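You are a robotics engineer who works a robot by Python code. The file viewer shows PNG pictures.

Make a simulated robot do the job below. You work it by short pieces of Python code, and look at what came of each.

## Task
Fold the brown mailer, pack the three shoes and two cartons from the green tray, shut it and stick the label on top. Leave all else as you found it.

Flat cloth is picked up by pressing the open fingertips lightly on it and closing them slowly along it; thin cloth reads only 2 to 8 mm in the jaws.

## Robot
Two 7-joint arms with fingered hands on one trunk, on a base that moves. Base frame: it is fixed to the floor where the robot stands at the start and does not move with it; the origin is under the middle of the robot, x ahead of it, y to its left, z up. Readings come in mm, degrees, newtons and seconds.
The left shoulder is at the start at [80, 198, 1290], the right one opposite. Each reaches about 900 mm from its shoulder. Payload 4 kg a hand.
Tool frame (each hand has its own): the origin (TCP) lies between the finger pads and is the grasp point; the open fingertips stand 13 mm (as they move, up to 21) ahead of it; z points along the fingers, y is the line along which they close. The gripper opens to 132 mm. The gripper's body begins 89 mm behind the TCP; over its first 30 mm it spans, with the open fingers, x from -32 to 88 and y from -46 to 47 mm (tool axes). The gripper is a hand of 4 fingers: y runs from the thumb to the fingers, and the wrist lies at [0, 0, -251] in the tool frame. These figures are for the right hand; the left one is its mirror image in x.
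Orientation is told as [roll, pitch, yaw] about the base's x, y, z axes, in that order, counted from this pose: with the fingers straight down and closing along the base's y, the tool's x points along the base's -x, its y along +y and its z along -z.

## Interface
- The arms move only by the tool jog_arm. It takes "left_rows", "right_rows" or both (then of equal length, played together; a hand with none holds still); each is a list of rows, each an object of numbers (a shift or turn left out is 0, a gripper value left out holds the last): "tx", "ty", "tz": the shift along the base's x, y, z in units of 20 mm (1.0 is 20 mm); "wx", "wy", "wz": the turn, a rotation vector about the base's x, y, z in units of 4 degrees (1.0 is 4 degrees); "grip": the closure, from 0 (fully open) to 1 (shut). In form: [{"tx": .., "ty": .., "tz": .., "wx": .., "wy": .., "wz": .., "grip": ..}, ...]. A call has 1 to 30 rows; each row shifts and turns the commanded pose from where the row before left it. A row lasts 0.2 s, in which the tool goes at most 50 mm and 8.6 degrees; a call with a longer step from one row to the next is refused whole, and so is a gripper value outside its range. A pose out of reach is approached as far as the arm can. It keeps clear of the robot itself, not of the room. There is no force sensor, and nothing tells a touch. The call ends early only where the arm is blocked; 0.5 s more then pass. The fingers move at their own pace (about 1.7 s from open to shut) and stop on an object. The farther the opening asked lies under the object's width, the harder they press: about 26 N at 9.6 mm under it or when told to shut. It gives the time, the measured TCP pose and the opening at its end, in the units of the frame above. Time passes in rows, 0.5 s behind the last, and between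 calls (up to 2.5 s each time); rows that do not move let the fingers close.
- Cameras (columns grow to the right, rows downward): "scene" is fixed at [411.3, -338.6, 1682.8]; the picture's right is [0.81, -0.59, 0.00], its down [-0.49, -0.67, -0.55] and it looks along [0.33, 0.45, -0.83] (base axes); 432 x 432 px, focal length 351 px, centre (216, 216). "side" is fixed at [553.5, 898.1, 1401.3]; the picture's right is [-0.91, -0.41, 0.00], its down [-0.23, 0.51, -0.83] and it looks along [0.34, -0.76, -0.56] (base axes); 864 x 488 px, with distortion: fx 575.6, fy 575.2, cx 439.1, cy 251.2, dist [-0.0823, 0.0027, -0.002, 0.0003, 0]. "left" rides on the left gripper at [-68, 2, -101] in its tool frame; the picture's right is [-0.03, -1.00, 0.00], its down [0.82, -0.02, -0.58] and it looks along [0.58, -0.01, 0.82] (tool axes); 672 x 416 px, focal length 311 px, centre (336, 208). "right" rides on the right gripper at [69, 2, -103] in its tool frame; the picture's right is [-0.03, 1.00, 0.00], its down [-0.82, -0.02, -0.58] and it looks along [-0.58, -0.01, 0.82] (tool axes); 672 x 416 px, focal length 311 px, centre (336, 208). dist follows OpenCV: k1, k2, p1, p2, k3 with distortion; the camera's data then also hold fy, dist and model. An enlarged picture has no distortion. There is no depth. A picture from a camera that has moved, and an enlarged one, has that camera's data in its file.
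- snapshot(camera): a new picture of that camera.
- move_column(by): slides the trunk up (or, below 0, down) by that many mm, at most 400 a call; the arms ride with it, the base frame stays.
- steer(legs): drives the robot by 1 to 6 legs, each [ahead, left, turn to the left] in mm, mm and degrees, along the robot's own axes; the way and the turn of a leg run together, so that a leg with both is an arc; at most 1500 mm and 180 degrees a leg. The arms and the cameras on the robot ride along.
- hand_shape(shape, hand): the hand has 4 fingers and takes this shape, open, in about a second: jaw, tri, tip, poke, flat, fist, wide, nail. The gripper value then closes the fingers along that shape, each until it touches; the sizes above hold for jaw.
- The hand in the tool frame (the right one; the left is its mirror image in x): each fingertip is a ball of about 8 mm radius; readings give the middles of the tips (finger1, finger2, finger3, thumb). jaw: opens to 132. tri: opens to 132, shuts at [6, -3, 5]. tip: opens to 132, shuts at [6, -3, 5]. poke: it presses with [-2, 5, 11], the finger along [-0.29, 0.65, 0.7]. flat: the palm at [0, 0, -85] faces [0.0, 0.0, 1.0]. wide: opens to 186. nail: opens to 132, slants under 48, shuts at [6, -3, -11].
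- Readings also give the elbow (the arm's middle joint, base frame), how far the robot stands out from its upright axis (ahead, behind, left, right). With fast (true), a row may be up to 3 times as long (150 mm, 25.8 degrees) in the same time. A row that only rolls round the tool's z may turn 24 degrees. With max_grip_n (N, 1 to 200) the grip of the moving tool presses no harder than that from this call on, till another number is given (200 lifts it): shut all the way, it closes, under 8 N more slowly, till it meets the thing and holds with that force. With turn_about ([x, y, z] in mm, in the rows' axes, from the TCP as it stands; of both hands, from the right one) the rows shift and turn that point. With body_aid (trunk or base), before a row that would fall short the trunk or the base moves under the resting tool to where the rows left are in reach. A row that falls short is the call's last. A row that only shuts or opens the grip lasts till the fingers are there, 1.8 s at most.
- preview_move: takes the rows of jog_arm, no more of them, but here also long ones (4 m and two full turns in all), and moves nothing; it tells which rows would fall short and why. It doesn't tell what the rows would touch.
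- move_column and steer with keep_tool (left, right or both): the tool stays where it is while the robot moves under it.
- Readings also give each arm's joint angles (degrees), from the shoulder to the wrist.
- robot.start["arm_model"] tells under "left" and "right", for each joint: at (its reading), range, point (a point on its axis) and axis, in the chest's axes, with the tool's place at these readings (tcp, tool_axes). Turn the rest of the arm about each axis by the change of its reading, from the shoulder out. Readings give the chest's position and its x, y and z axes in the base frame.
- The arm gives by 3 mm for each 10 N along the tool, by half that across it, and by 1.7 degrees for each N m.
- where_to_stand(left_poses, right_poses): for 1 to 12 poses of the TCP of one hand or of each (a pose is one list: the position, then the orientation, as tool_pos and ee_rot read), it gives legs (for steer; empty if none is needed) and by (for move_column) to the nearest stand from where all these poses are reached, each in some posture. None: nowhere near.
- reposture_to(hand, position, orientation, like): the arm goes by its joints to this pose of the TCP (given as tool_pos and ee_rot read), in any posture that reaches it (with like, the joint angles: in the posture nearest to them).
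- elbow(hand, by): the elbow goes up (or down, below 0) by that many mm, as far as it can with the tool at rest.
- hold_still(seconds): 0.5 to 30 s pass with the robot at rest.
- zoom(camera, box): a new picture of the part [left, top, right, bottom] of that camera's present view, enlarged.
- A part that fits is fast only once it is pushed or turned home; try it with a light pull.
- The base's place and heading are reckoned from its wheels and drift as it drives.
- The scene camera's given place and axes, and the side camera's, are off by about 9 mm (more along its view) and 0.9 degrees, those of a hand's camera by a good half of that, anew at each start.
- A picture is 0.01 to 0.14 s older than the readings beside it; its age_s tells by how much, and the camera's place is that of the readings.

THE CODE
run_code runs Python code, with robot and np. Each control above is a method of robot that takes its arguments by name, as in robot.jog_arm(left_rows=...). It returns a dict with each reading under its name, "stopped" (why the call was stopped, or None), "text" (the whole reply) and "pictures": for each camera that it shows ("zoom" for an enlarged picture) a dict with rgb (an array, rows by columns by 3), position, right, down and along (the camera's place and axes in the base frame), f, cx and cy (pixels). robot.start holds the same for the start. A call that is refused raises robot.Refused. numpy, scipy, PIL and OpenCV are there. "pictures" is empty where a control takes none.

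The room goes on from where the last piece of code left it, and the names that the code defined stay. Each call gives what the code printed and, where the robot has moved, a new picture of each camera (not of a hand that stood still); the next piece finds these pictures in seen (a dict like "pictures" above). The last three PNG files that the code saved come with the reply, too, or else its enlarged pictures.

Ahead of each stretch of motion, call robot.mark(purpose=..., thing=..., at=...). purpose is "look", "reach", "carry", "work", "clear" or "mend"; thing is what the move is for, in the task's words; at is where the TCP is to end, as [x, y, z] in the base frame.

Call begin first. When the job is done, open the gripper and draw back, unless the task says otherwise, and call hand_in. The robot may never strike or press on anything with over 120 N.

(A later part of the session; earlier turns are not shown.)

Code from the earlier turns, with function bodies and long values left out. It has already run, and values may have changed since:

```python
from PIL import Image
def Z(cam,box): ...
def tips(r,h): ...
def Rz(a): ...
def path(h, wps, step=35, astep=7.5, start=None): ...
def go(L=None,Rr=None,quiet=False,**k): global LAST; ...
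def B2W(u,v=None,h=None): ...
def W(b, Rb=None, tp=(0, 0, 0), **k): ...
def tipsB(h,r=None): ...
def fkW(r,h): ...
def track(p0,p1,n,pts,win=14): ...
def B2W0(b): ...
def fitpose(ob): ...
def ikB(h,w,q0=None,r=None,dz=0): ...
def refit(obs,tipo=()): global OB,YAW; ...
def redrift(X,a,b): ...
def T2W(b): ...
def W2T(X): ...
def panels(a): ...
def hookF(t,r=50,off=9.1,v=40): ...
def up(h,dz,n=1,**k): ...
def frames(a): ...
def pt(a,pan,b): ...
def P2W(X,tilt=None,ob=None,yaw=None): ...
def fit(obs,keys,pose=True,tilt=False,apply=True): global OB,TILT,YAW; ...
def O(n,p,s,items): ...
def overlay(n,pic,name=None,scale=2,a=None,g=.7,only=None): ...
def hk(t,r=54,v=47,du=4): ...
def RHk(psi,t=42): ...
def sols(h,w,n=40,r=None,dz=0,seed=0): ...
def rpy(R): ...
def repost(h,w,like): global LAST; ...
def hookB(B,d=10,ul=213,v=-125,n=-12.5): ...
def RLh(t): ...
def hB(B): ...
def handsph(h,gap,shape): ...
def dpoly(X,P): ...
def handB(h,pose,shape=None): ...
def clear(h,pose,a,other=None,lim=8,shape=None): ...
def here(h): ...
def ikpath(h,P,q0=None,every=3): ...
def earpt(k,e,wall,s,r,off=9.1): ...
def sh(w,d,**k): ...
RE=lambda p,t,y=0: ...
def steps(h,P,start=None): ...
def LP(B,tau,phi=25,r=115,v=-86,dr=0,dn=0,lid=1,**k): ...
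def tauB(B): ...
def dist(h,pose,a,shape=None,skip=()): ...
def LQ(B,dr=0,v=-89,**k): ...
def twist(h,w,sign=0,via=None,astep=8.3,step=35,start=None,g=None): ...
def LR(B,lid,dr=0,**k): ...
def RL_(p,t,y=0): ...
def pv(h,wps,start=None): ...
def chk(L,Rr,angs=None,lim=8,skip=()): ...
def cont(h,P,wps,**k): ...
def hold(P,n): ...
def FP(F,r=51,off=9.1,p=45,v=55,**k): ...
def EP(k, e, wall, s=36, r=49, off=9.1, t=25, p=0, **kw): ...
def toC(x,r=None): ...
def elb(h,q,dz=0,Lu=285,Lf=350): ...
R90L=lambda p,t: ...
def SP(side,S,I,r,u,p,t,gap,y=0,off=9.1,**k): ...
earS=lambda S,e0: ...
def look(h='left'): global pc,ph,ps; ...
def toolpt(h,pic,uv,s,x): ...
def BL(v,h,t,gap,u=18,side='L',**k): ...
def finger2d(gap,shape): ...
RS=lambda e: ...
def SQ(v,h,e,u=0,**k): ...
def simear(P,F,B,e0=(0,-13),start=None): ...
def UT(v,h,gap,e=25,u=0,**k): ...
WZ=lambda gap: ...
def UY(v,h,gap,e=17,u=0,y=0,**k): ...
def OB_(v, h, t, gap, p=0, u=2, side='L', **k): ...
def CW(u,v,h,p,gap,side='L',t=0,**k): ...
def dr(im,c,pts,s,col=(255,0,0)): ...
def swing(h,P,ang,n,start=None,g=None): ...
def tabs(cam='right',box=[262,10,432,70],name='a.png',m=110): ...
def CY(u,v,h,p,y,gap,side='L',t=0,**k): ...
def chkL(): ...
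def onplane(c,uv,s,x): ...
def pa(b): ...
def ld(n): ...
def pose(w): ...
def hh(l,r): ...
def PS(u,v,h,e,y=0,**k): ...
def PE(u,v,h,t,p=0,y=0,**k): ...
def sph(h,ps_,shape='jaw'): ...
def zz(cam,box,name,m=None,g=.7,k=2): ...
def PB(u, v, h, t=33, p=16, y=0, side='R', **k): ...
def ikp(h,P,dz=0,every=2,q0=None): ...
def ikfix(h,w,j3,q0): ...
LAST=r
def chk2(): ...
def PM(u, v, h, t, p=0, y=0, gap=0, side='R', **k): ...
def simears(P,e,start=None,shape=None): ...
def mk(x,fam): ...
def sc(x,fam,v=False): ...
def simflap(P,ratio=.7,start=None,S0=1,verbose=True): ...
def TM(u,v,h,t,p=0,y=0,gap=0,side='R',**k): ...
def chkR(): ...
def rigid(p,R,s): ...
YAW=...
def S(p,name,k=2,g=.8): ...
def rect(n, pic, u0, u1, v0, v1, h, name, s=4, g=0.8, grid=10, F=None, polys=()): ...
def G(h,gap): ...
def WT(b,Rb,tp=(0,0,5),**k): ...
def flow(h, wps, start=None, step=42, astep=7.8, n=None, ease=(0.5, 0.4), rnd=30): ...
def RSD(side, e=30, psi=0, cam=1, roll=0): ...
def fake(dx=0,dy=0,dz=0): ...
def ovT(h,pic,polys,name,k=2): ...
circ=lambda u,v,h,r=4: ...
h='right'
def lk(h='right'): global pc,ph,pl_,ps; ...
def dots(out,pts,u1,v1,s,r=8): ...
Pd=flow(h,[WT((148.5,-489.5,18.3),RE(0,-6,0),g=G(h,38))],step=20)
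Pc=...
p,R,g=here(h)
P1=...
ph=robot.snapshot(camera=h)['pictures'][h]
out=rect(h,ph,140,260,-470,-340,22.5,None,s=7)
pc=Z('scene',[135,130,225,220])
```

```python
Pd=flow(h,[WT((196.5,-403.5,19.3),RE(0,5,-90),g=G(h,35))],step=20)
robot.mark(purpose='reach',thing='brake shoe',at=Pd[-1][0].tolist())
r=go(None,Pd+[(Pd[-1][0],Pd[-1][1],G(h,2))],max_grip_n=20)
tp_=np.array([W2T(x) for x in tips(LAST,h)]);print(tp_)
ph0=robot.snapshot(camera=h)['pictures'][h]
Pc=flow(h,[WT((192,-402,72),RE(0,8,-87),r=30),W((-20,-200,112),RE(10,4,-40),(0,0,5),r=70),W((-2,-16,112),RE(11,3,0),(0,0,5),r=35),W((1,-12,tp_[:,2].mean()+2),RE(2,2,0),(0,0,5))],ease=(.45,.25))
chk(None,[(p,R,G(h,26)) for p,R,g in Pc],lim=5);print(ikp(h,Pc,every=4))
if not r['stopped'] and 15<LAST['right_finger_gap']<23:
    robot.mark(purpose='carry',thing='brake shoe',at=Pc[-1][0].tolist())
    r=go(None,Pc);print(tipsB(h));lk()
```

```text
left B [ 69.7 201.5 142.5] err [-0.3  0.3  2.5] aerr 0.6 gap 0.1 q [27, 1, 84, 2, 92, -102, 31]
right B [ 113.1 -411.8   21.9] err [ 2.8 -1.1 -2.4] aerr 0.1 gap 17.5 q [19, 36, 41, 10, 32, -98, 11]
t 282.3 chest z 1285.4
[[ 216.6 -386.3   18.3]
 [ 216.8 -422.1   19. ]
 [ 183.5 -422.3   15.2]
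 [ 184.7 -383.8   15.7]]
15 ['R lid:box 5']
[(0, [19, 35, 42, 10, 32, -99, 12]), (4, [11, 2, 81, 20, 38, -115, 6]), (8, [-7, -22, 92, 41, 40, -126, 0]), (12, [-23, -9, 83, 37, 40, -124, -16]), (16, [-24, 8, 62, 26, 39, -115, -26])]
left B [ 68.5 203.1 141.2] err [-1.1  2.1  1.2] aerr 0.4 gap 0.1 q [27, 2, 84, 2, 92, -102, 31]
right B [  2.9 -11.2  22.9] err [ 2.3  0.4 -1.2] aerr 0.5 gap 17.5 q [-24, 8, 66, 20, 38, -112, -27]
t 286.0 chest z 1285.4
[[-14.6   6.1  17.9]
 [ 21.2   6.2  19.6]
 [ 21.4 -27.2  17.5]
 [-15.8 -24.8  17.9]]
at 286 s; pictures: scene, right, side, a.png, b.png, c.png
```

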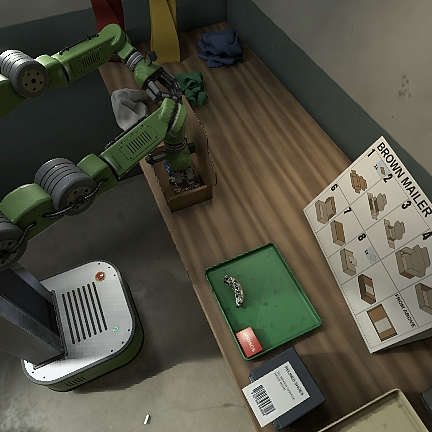

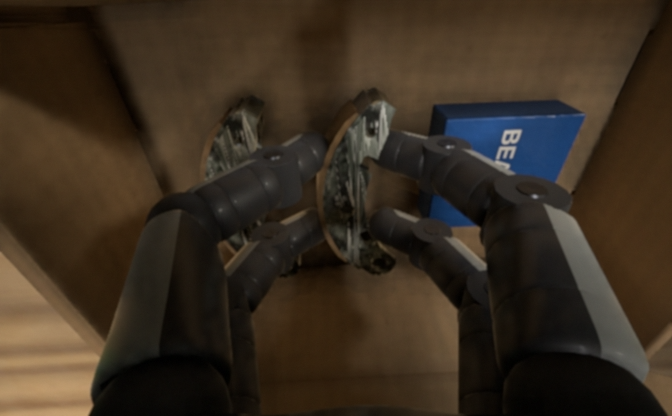

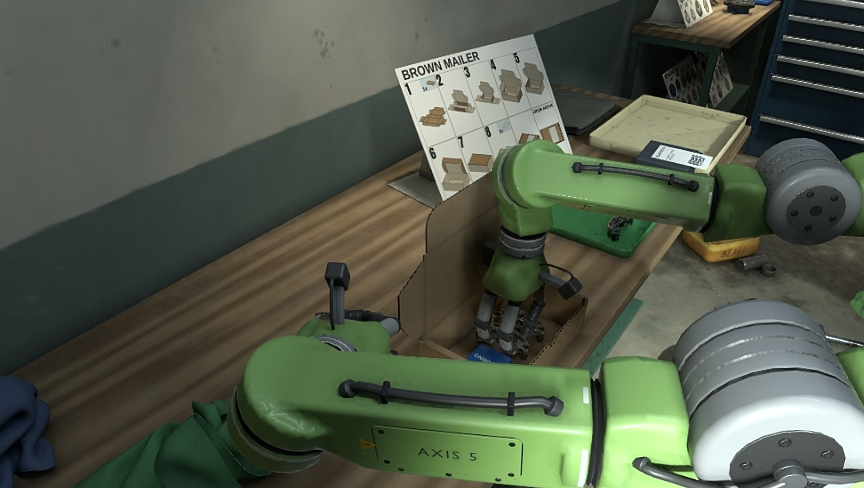

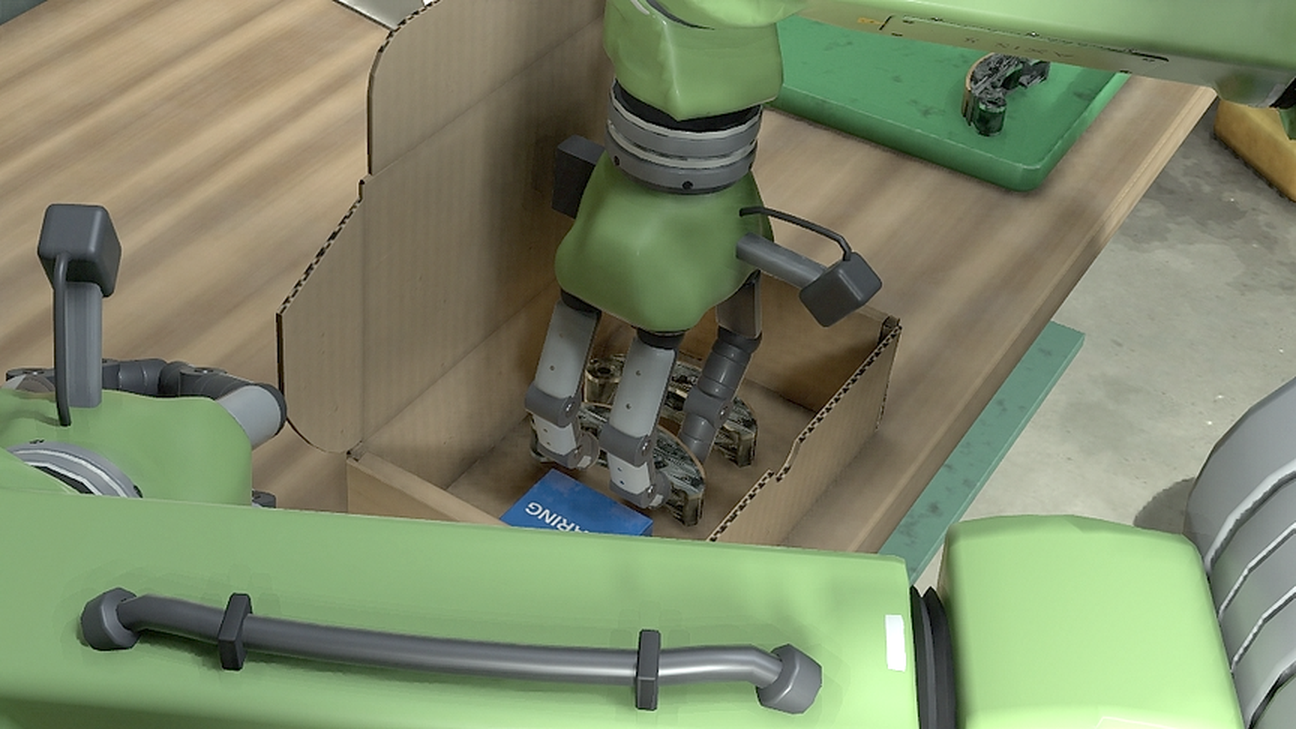

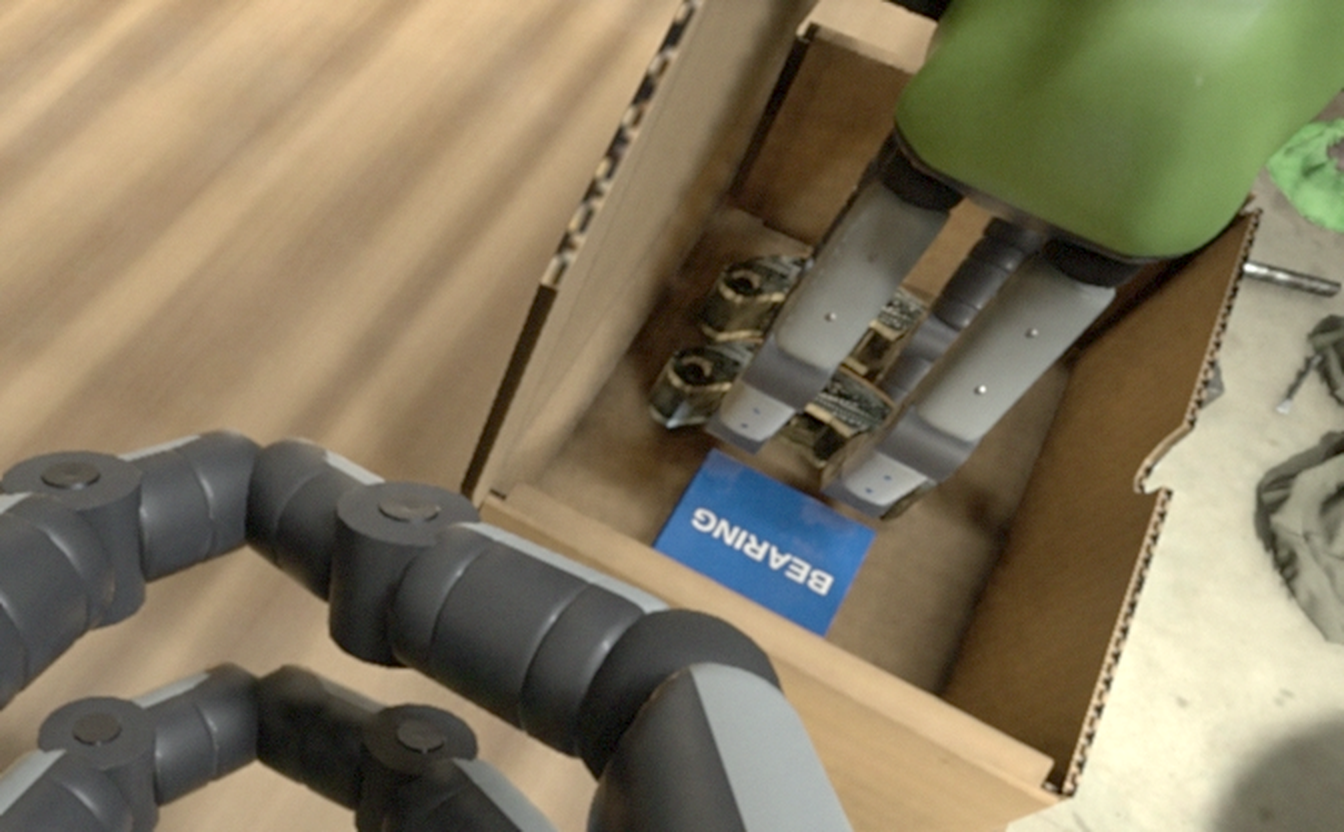

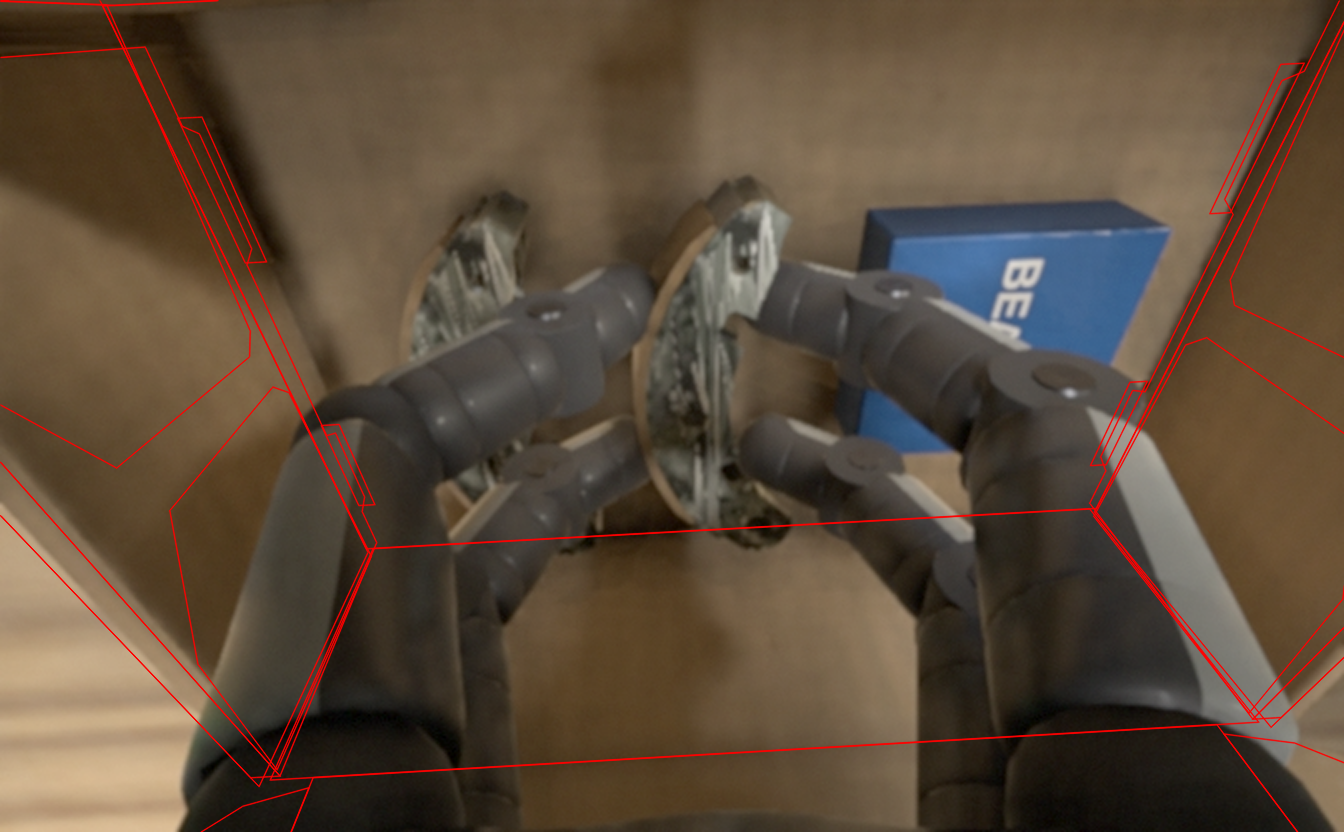

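```python
p,R,g=here(h);p=p+Rz(YAW)@np.array([0,-1.5,-1.])
robot.mark(purpose='clear',thing='brake shoe',at=p.tolist())
r=go(None,[(p,R,g),(p,R,G(h,28))],quiet=True)
P1=flow(h,[W((-2,-14,102),RE(9,2,0),(0,0,5),r=35),W((-25,-200,110),RE(9,4,-30),(0,0,5),g=G(h,24),r=70),WT((60,-520,90),RE(0,7,-85),g=G(h,12),r=45),WT((62,-526,44),RE(0,0,-90),g=G(h,12))],ease=(.4,.4))
chk(None,P1,lim=4);print(ikp(h,P1,every=4))
robot.mark(purpose='reach',thing='red carton',at=P1[-1][0].tolist())
r=go(None,P1)
ph=robot.snapshot(camera=h)['pictures'][h]
out=rect(h,ph,10,140,-600,-470,20.8,None,s=7)
tp_=np.array([W2T(x) for x in tips(LAST,h)]);print(tp_)
Image.fromarray(dots(out,tp_[:,:2],140,-470,7)).save('a.png')
pc=Z('scene',[135,130,225,220]);rect('scene',pc,-80,80,-120,120,21,'b.png',s=5,F=B2W,g=.6)
ps=Z('side',[590,150,734,240]);S(ps,'c.png',1.5)
```

```text
[(0, [-24, 8, 66, 20, 37, -112, -28]), (4, [-19, -13, 91, 30, 39, -122, -17]), (8, [1, -26, 92, 46, 45, -129, -7]), (12, [23, -15, 87, 37, 48, -127, -3]), (16, [37, 12, 67, 21, 43, -120, 3]), (17, [36, 17, 61, 19, 40, -118, 5])]
left B [ 68.6 201.  141.8] err [-1.5  0.1  1.8] aerr 0.6 gap 0.1 q [27, 2, 84, 1, 92, -102, 31]
right B [ -17.6 -535.2   47.7] err [ 3.9  0.8 -1.3] aerr 0.3 gap 11.0 q [36, 17, 57, 23, 41, -120, 6]
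t 292.8 chest z 1285.5
[[  78.9 -506.8   42.9]
 [  79.3 -542.1   42.7]
 [  51.3 -542.3   43. ]
 [  50.4 -506.7   42. ]]
at 293 s; pictures: scene, right, side, a.png, b.png, c.png
```

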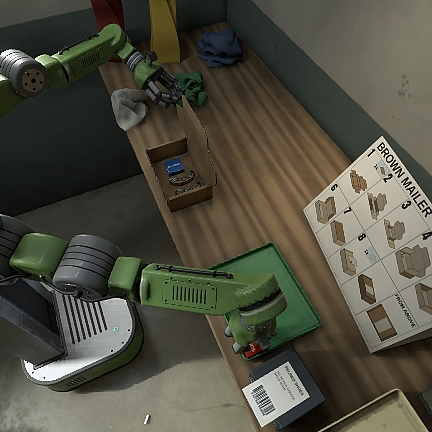

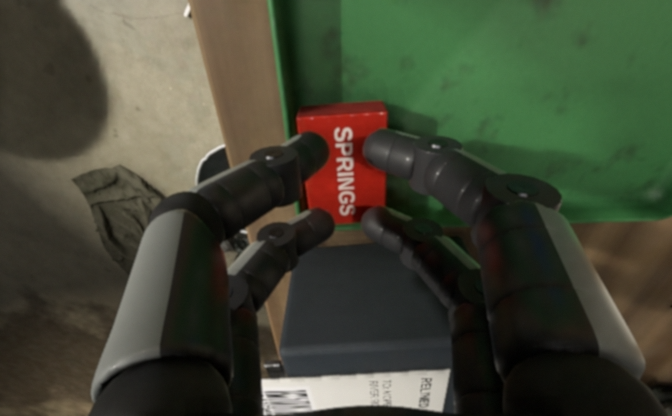

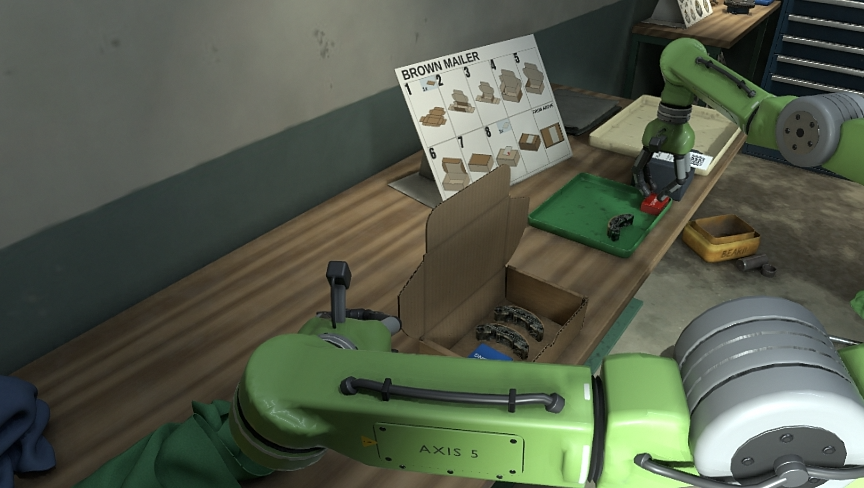

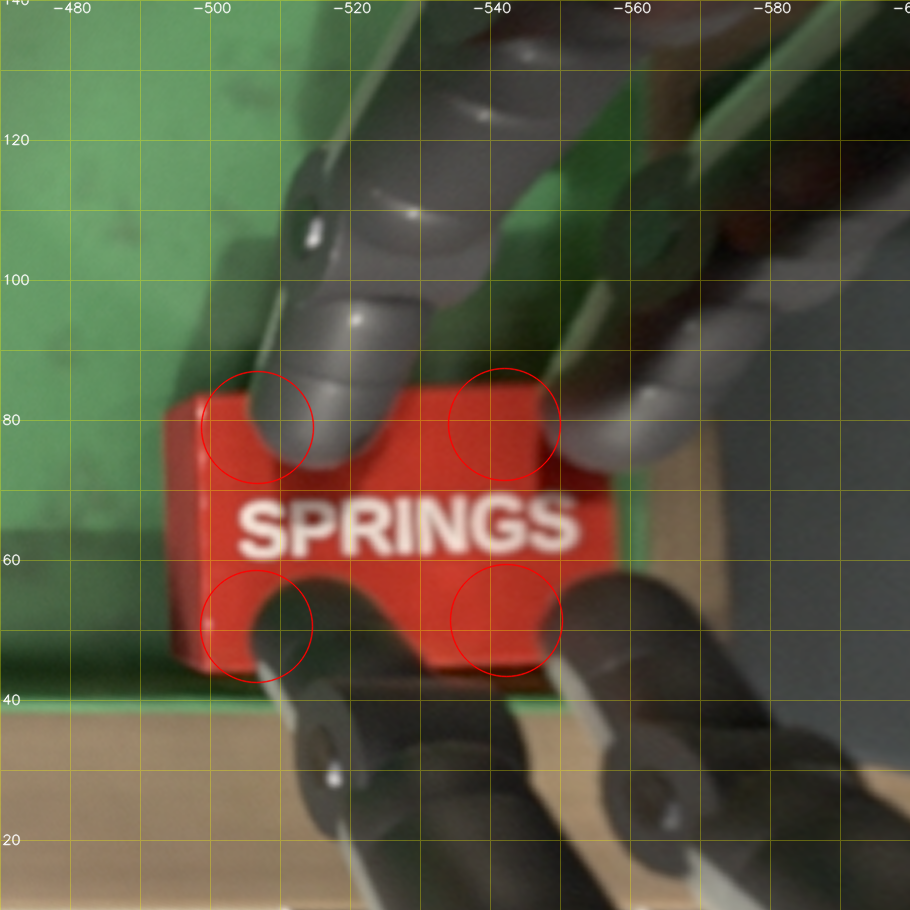

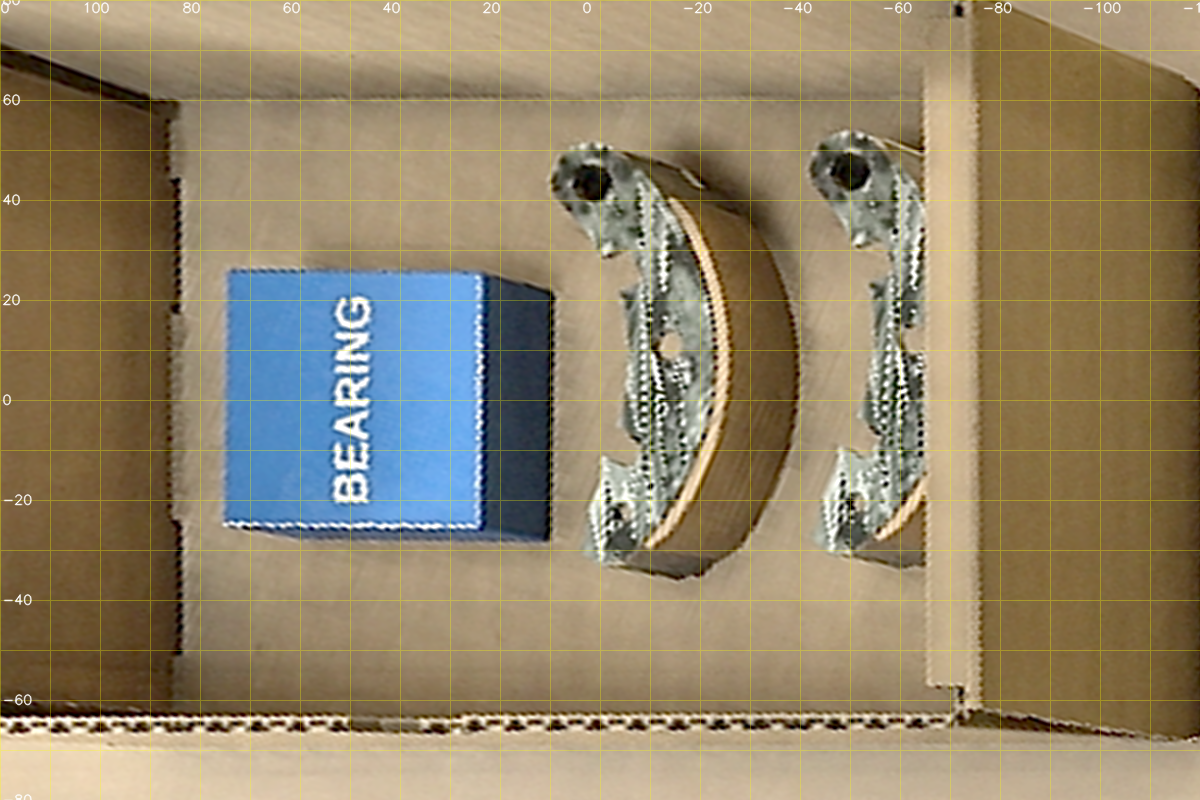

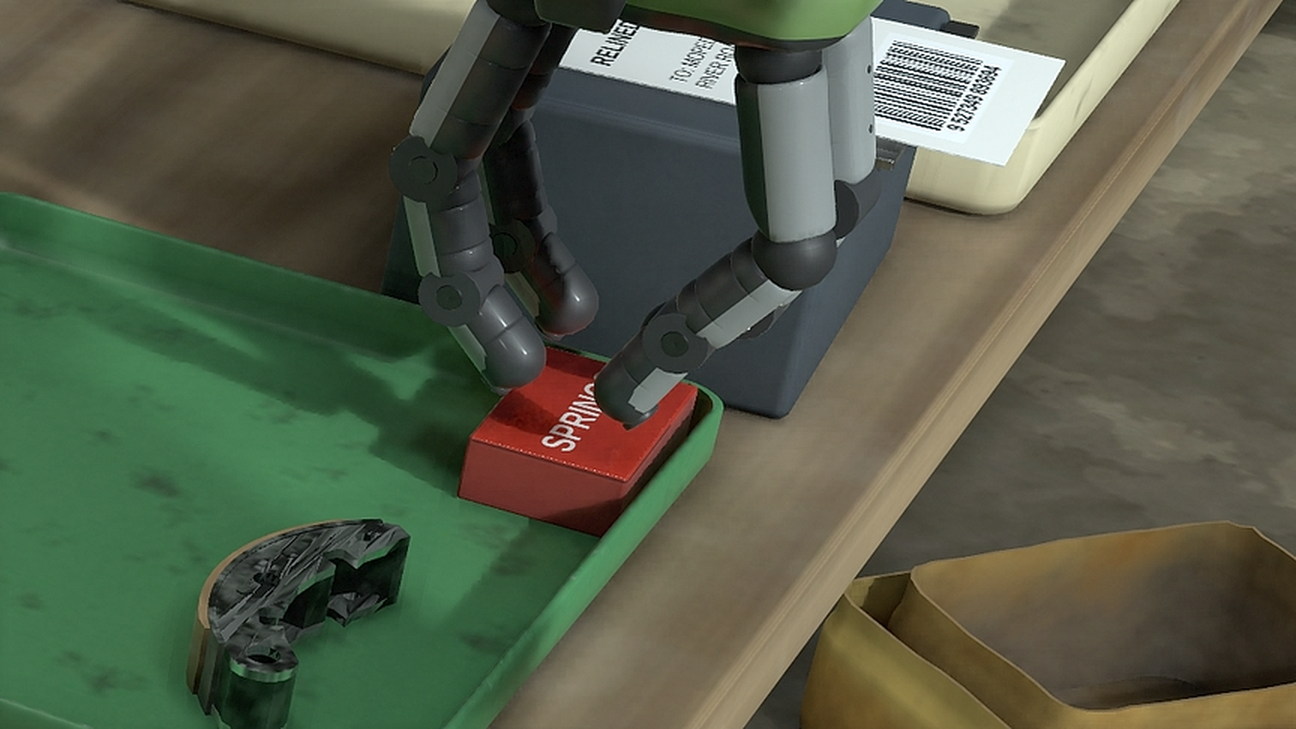

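```python
Rr0=RE(0,0,-90)
P=path(h,[WT((61.5,-528.5,33),Rr0,g=G(h,8),n=1),WT((61.5,-528.5,28.5),Rr0,n=1),WT((66,-527,28),Rr0,n=1),WT((78,-523,28),Rr0,n=1),WT((88,-520,28),Rr0,n=1),WT((91,-519.5,28),Rr0,n=1)])
robot.mark(purpose='work',thing='red carton',at=P[-1][0].tolist())
r=go(None,P)
ph=robot.snapshot(camera=h)['pictures'][h]
out=rect(h,ph,20,150,-590,-460,20.8,None,s=7)
tp_=np.array([W2T(x) for x in tips(LAST,h)]);print(tp_,LAST['chest axes'][0])
Image.fromarray(dots(out,tp_[:,:2],150,-460,7)).save('a.png')
ps=Z('side',[590,150,734,240]);S(ps,'c.png',1.5)
```

```text
left B [ 67.5 201.8 141.8] err [-2.3  1.1  1.8] aerr 0.4 gap 0.1 q [27, 2, 84, 1, 92, -102, 31]
right B [  10.8 -530.8   35.2] err [ 2.8 -1.7  2.2] aerr 0.2 gap 8.5 q [34, 26, 48, 20, 38, -115, 5]
t 294.5 chest z 1286.4
[[ 104.7 -501.8   29.8]
 [ 105.5 -537.9   30.6]
 [  83.8 -538.6   29.6]
 [  82.1 -502.1   29.8]] [0.9776, -0.2106, -0.0012]
at 294 s; pictures: scene, right, side, a.png, c.png
```

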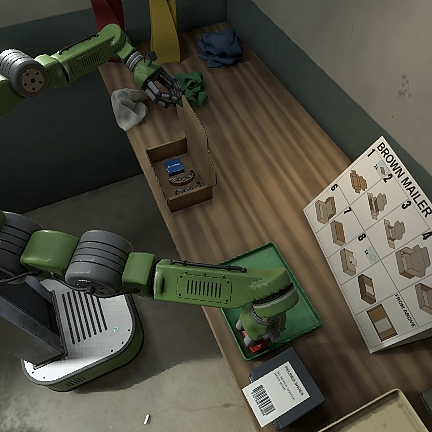

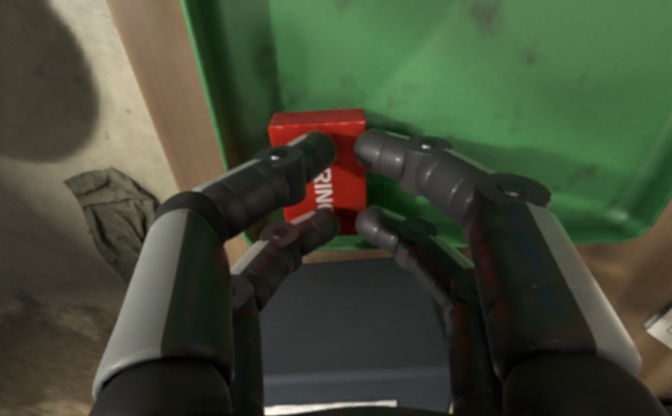

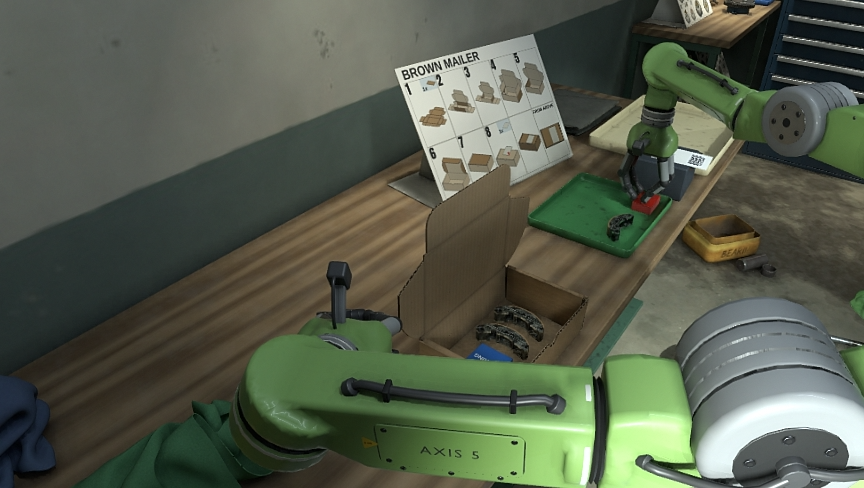

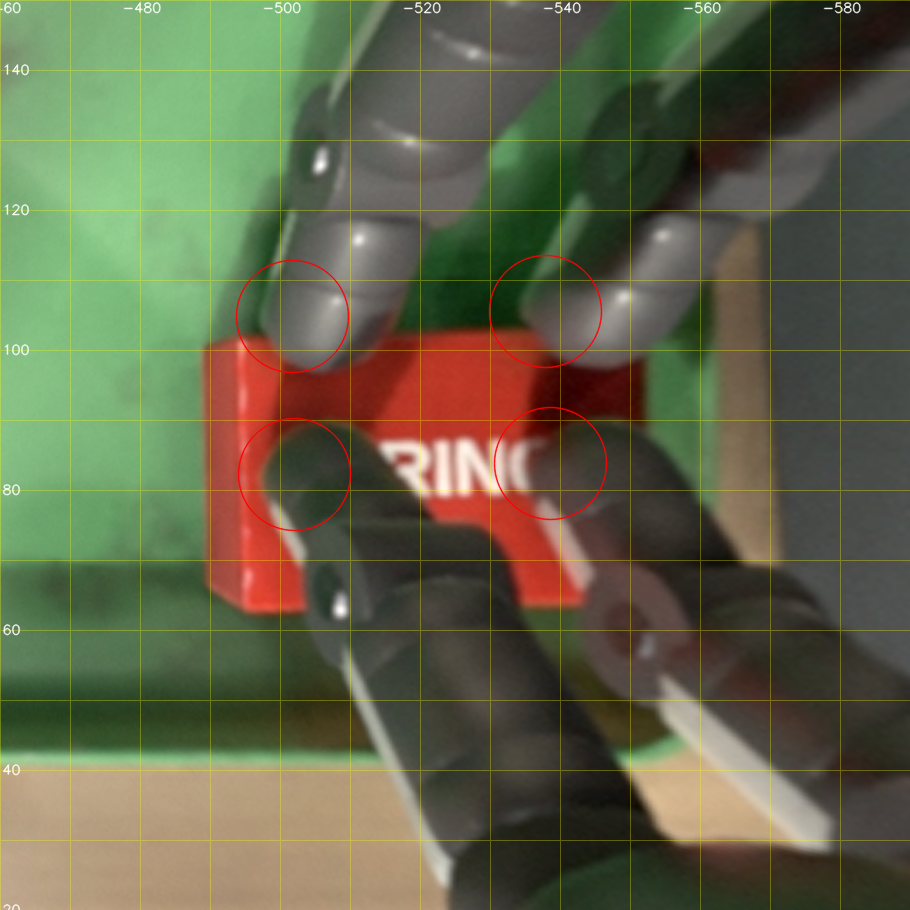

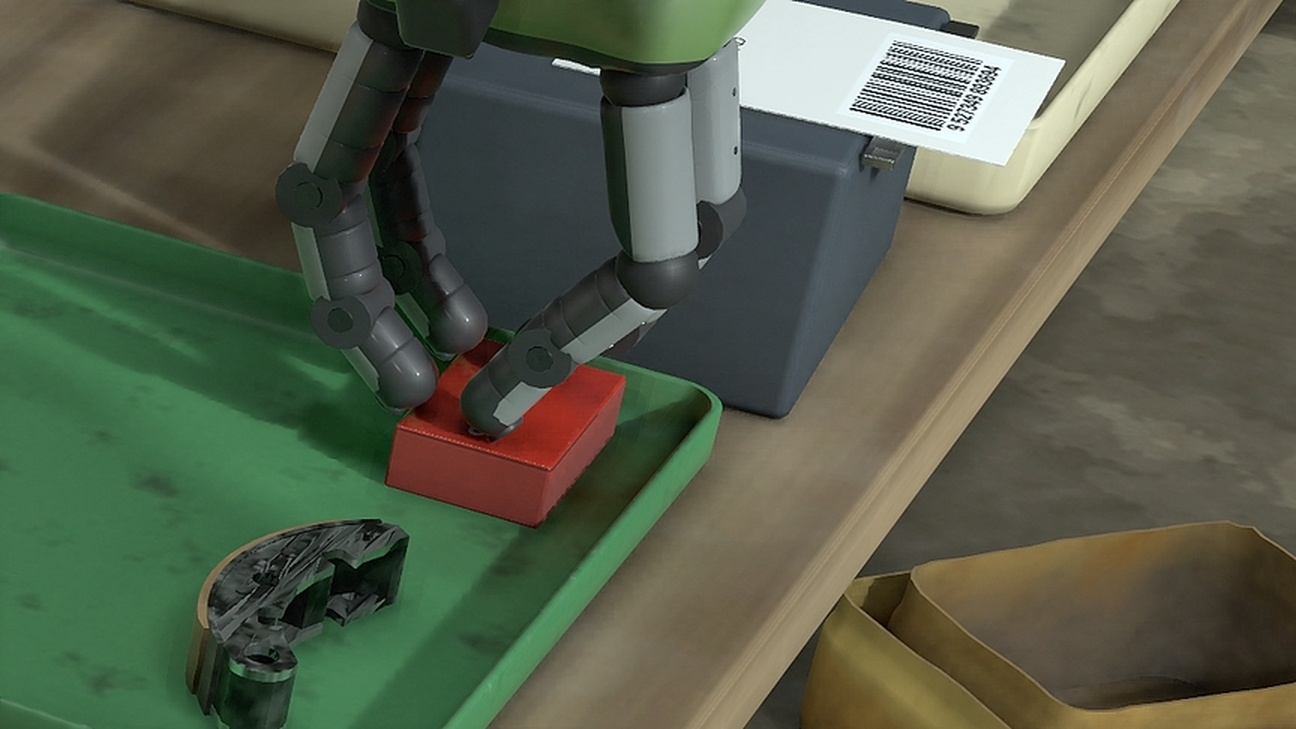

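```python
P=path(h,[WT((94,-519.5,26.8),Rr0,n=1),WT((103,-519,26.8),Rr0,n=1),WT((103,-519,26.8),Rr0,n=1),WT((102,-519,36),Rr0,n=1),WT((96,-520,37),Rr0,g=G(h,32),n=1),WT((91,-521,37),Rr0,g=G(h,51),n=1)])
robot.mark(purpose='work',thing='red carton',at=P[-1][0].tolist())
r=go(None,P)
ph=robot.snapshot(camera=h)['pictures'][h]
out=rect(h,ph,20,150,-590,-460,20.8,None,s=7)
tp_=np.array([W2T(x) for x in tips(LAST,h)]);print(tp_,LAST['chest axes'][0])
Image.fromarray(dots(out,tp_[:,:2],150,-460,7)).save('a.png')
```

```text
left B [ 68.9 202.9 141.6] err [-0.7  1.8  1.6] aerr 0.5 gap 0.1 q [27, 2, 84, 1, 92, -102, 31]
right B [  11.2 -532.1   41.7] err [ 3.2 -1.6 -0.3] aerr 0.3 gap 49.2 q [34, 25, 50, 20, 39, -116, 6]
t 296.9 chest z 1285.9
[[ 127.3 -504.9   36.8]
 [ 127.3 -540.3   35.7]
 [  61.3 -539.    35.7]
 [  60.9 -504.    35.3]] [0.9776, -0.2106, -0.0027]
at 297 s; pictures: scene, right, side, a.png
```

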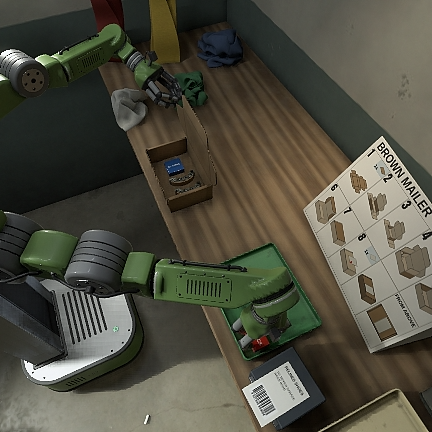

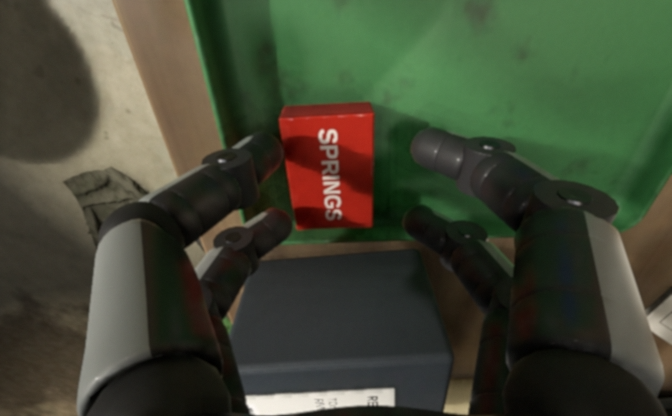

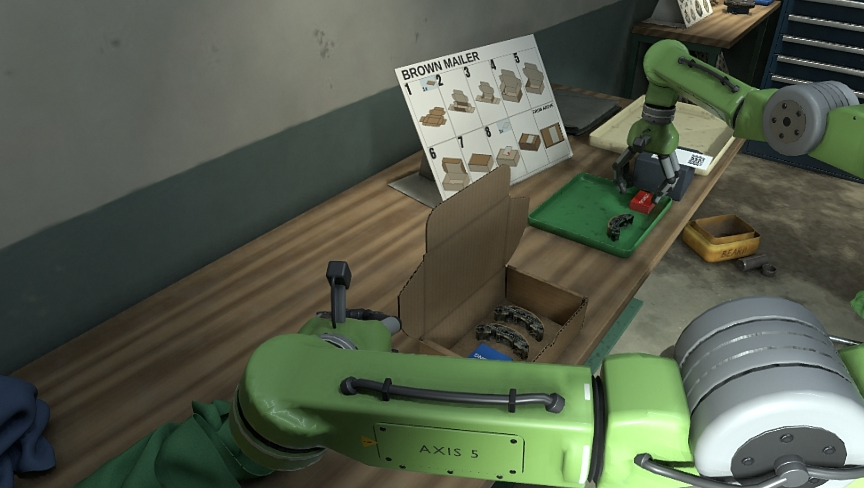

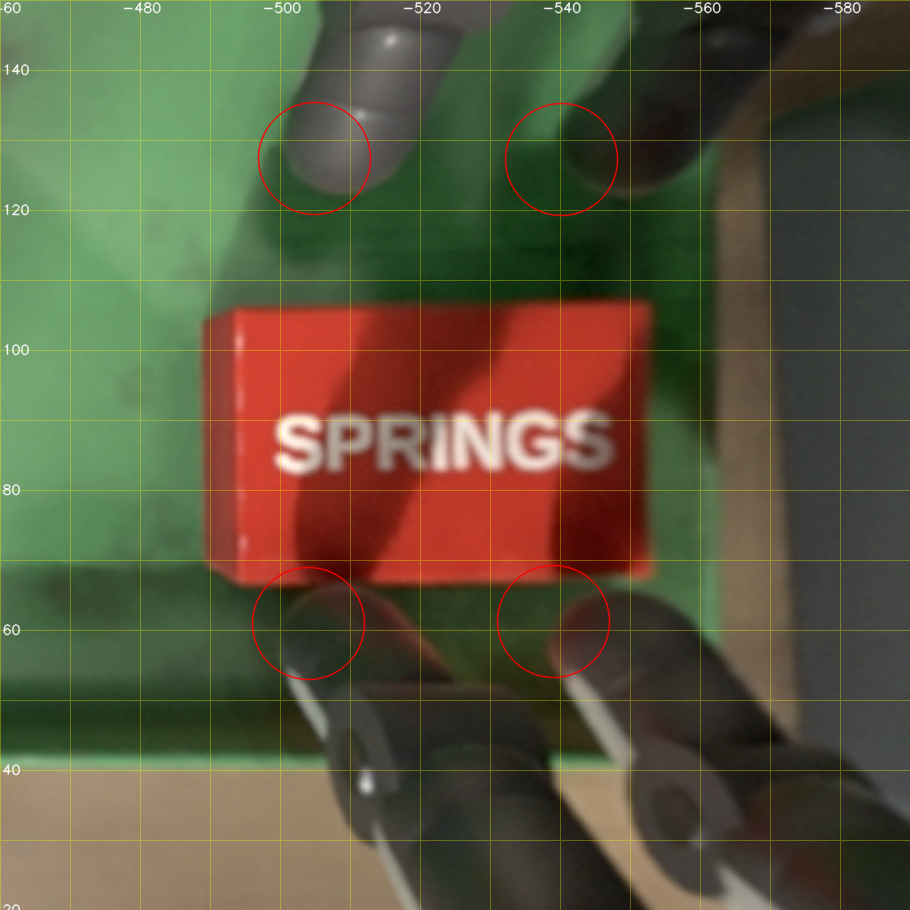

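```python
P=path(h,[WT((84.8,-522,31),RE(0,0,-89),g=G(h,49),n=1),WT((84.8,-522,22),RE(0,0,-89),n=1),WT((84.8,-522,16.5),RE(0,0,-89),n=1)])
robot.mark(purpose='reach',thing='red carton',at=P[-1][0].tolist())
r=go(None,P+[(P[-1][0],P[-1][1],G(h,20))],max_grip_n=15)
tp_=np.array([W2T(x) for x in tips(LAST,h)]);print(tp_)
hb=tp_[:,2].mean()-3.3;print('balls above base',hb)
Pc=flow(h,[WT((86,-518,75),RE(0,4,-89),r=30),W((-25,-220,112),RE(0,12,-90),(0,0,5),r=70),W((-12,42,112),RE(-3,10,-90),(0,0,5),r=35),W((-2,49,19.9+hb+2.5),RE(0,3,-90),(0,0,5))],ease=(.45,.25))
chk(None,[(p,R,G(h,47)) for p,R,g in Pc],lim=6);print(ikp(h,Pc,every=4))
```

```text
left B [ 69.  202.8 141.6] err [-0.6  1.7  1.6] aerr 0.5 gap 0.1 q [27, 2, 84, 1, 92, -102, 31]
right B [   4.6 -532.3   20.4] err [ 3.  -0.6 -1.1] aerr 0.2 gap 33.8 q [34, 24, 48, 21, 37, -113, 3]
t 298.6 chest z 1285.9
[[ 113.1 -504.    15.4]
 [ 112.9 -539.6   15.5]
 [  63.1 -540.1   14.9]
 [  63.8 -505.1   15.8]]
balls above base 12.115366727559415
[(0, [34, 23, 49, 21, 37, -114, 3]), (4, [26, -4, 80, 31, 47, -125, 19]), (8, [5, -26, 92, 47, 45, -126, 41]), (12, [-18, -19, 90, 41, 41, -125, 63]), (16, [-32, 10, 69, 23, 37, -117, 73]), (18, [-32, 18, 59, 19, 35, -113, 70])]
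at 299 s; pictures: scene, right, side
```

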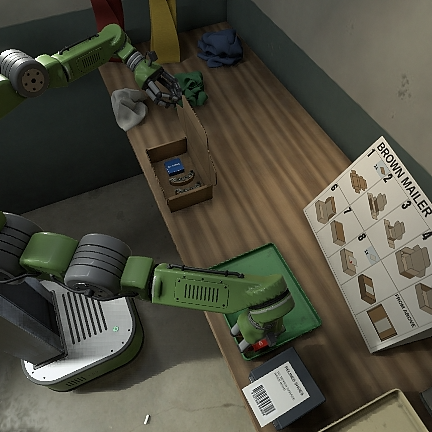

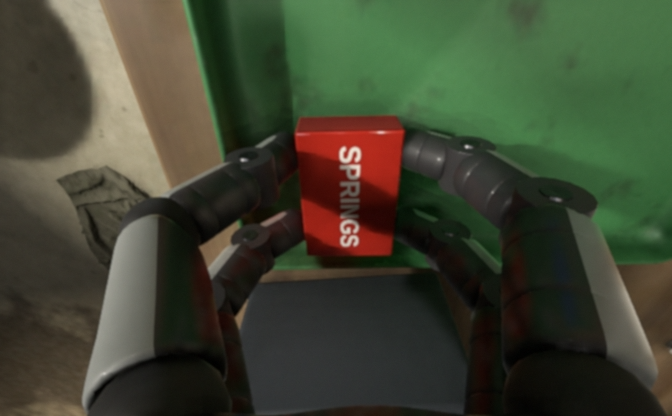

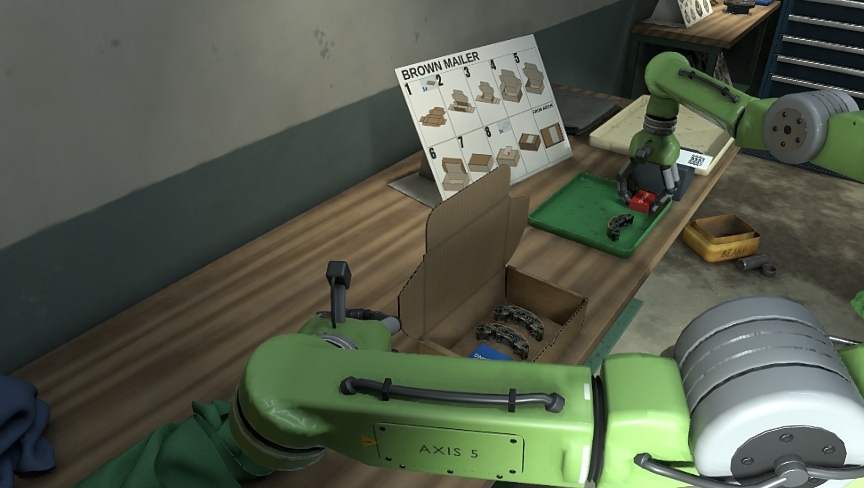

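```python
robot.mark(purpose='carry',thing='red carton',at=Pc[-1][0].tolist())
r=go(None,Pc);print(tipsB(h));lk()
```

```text
left B [ 68.5 203.5 142.5] err [-1.   2.5  2.5] aerr 0.5 gap 0.1 q [27, 2, 84, 1, 92, -102, 31]
right B [-0.1 45.8 39.9] err [ 1.4 -3.6  0.4] aerr 0.4 gap 33.9 q [-31, 17, 56, 24, 37, -116, 71]
t 303.3 chest z 1286.3
[[ 25.7  63.4  36.3]
 [ 24.9  27.8  36.3]
 [-23.3  28.3  33.2]
 [-23.5  63.1  34.1]]
at 303 s; pictures: scene, right, side, a.png, b.png, c.png
```

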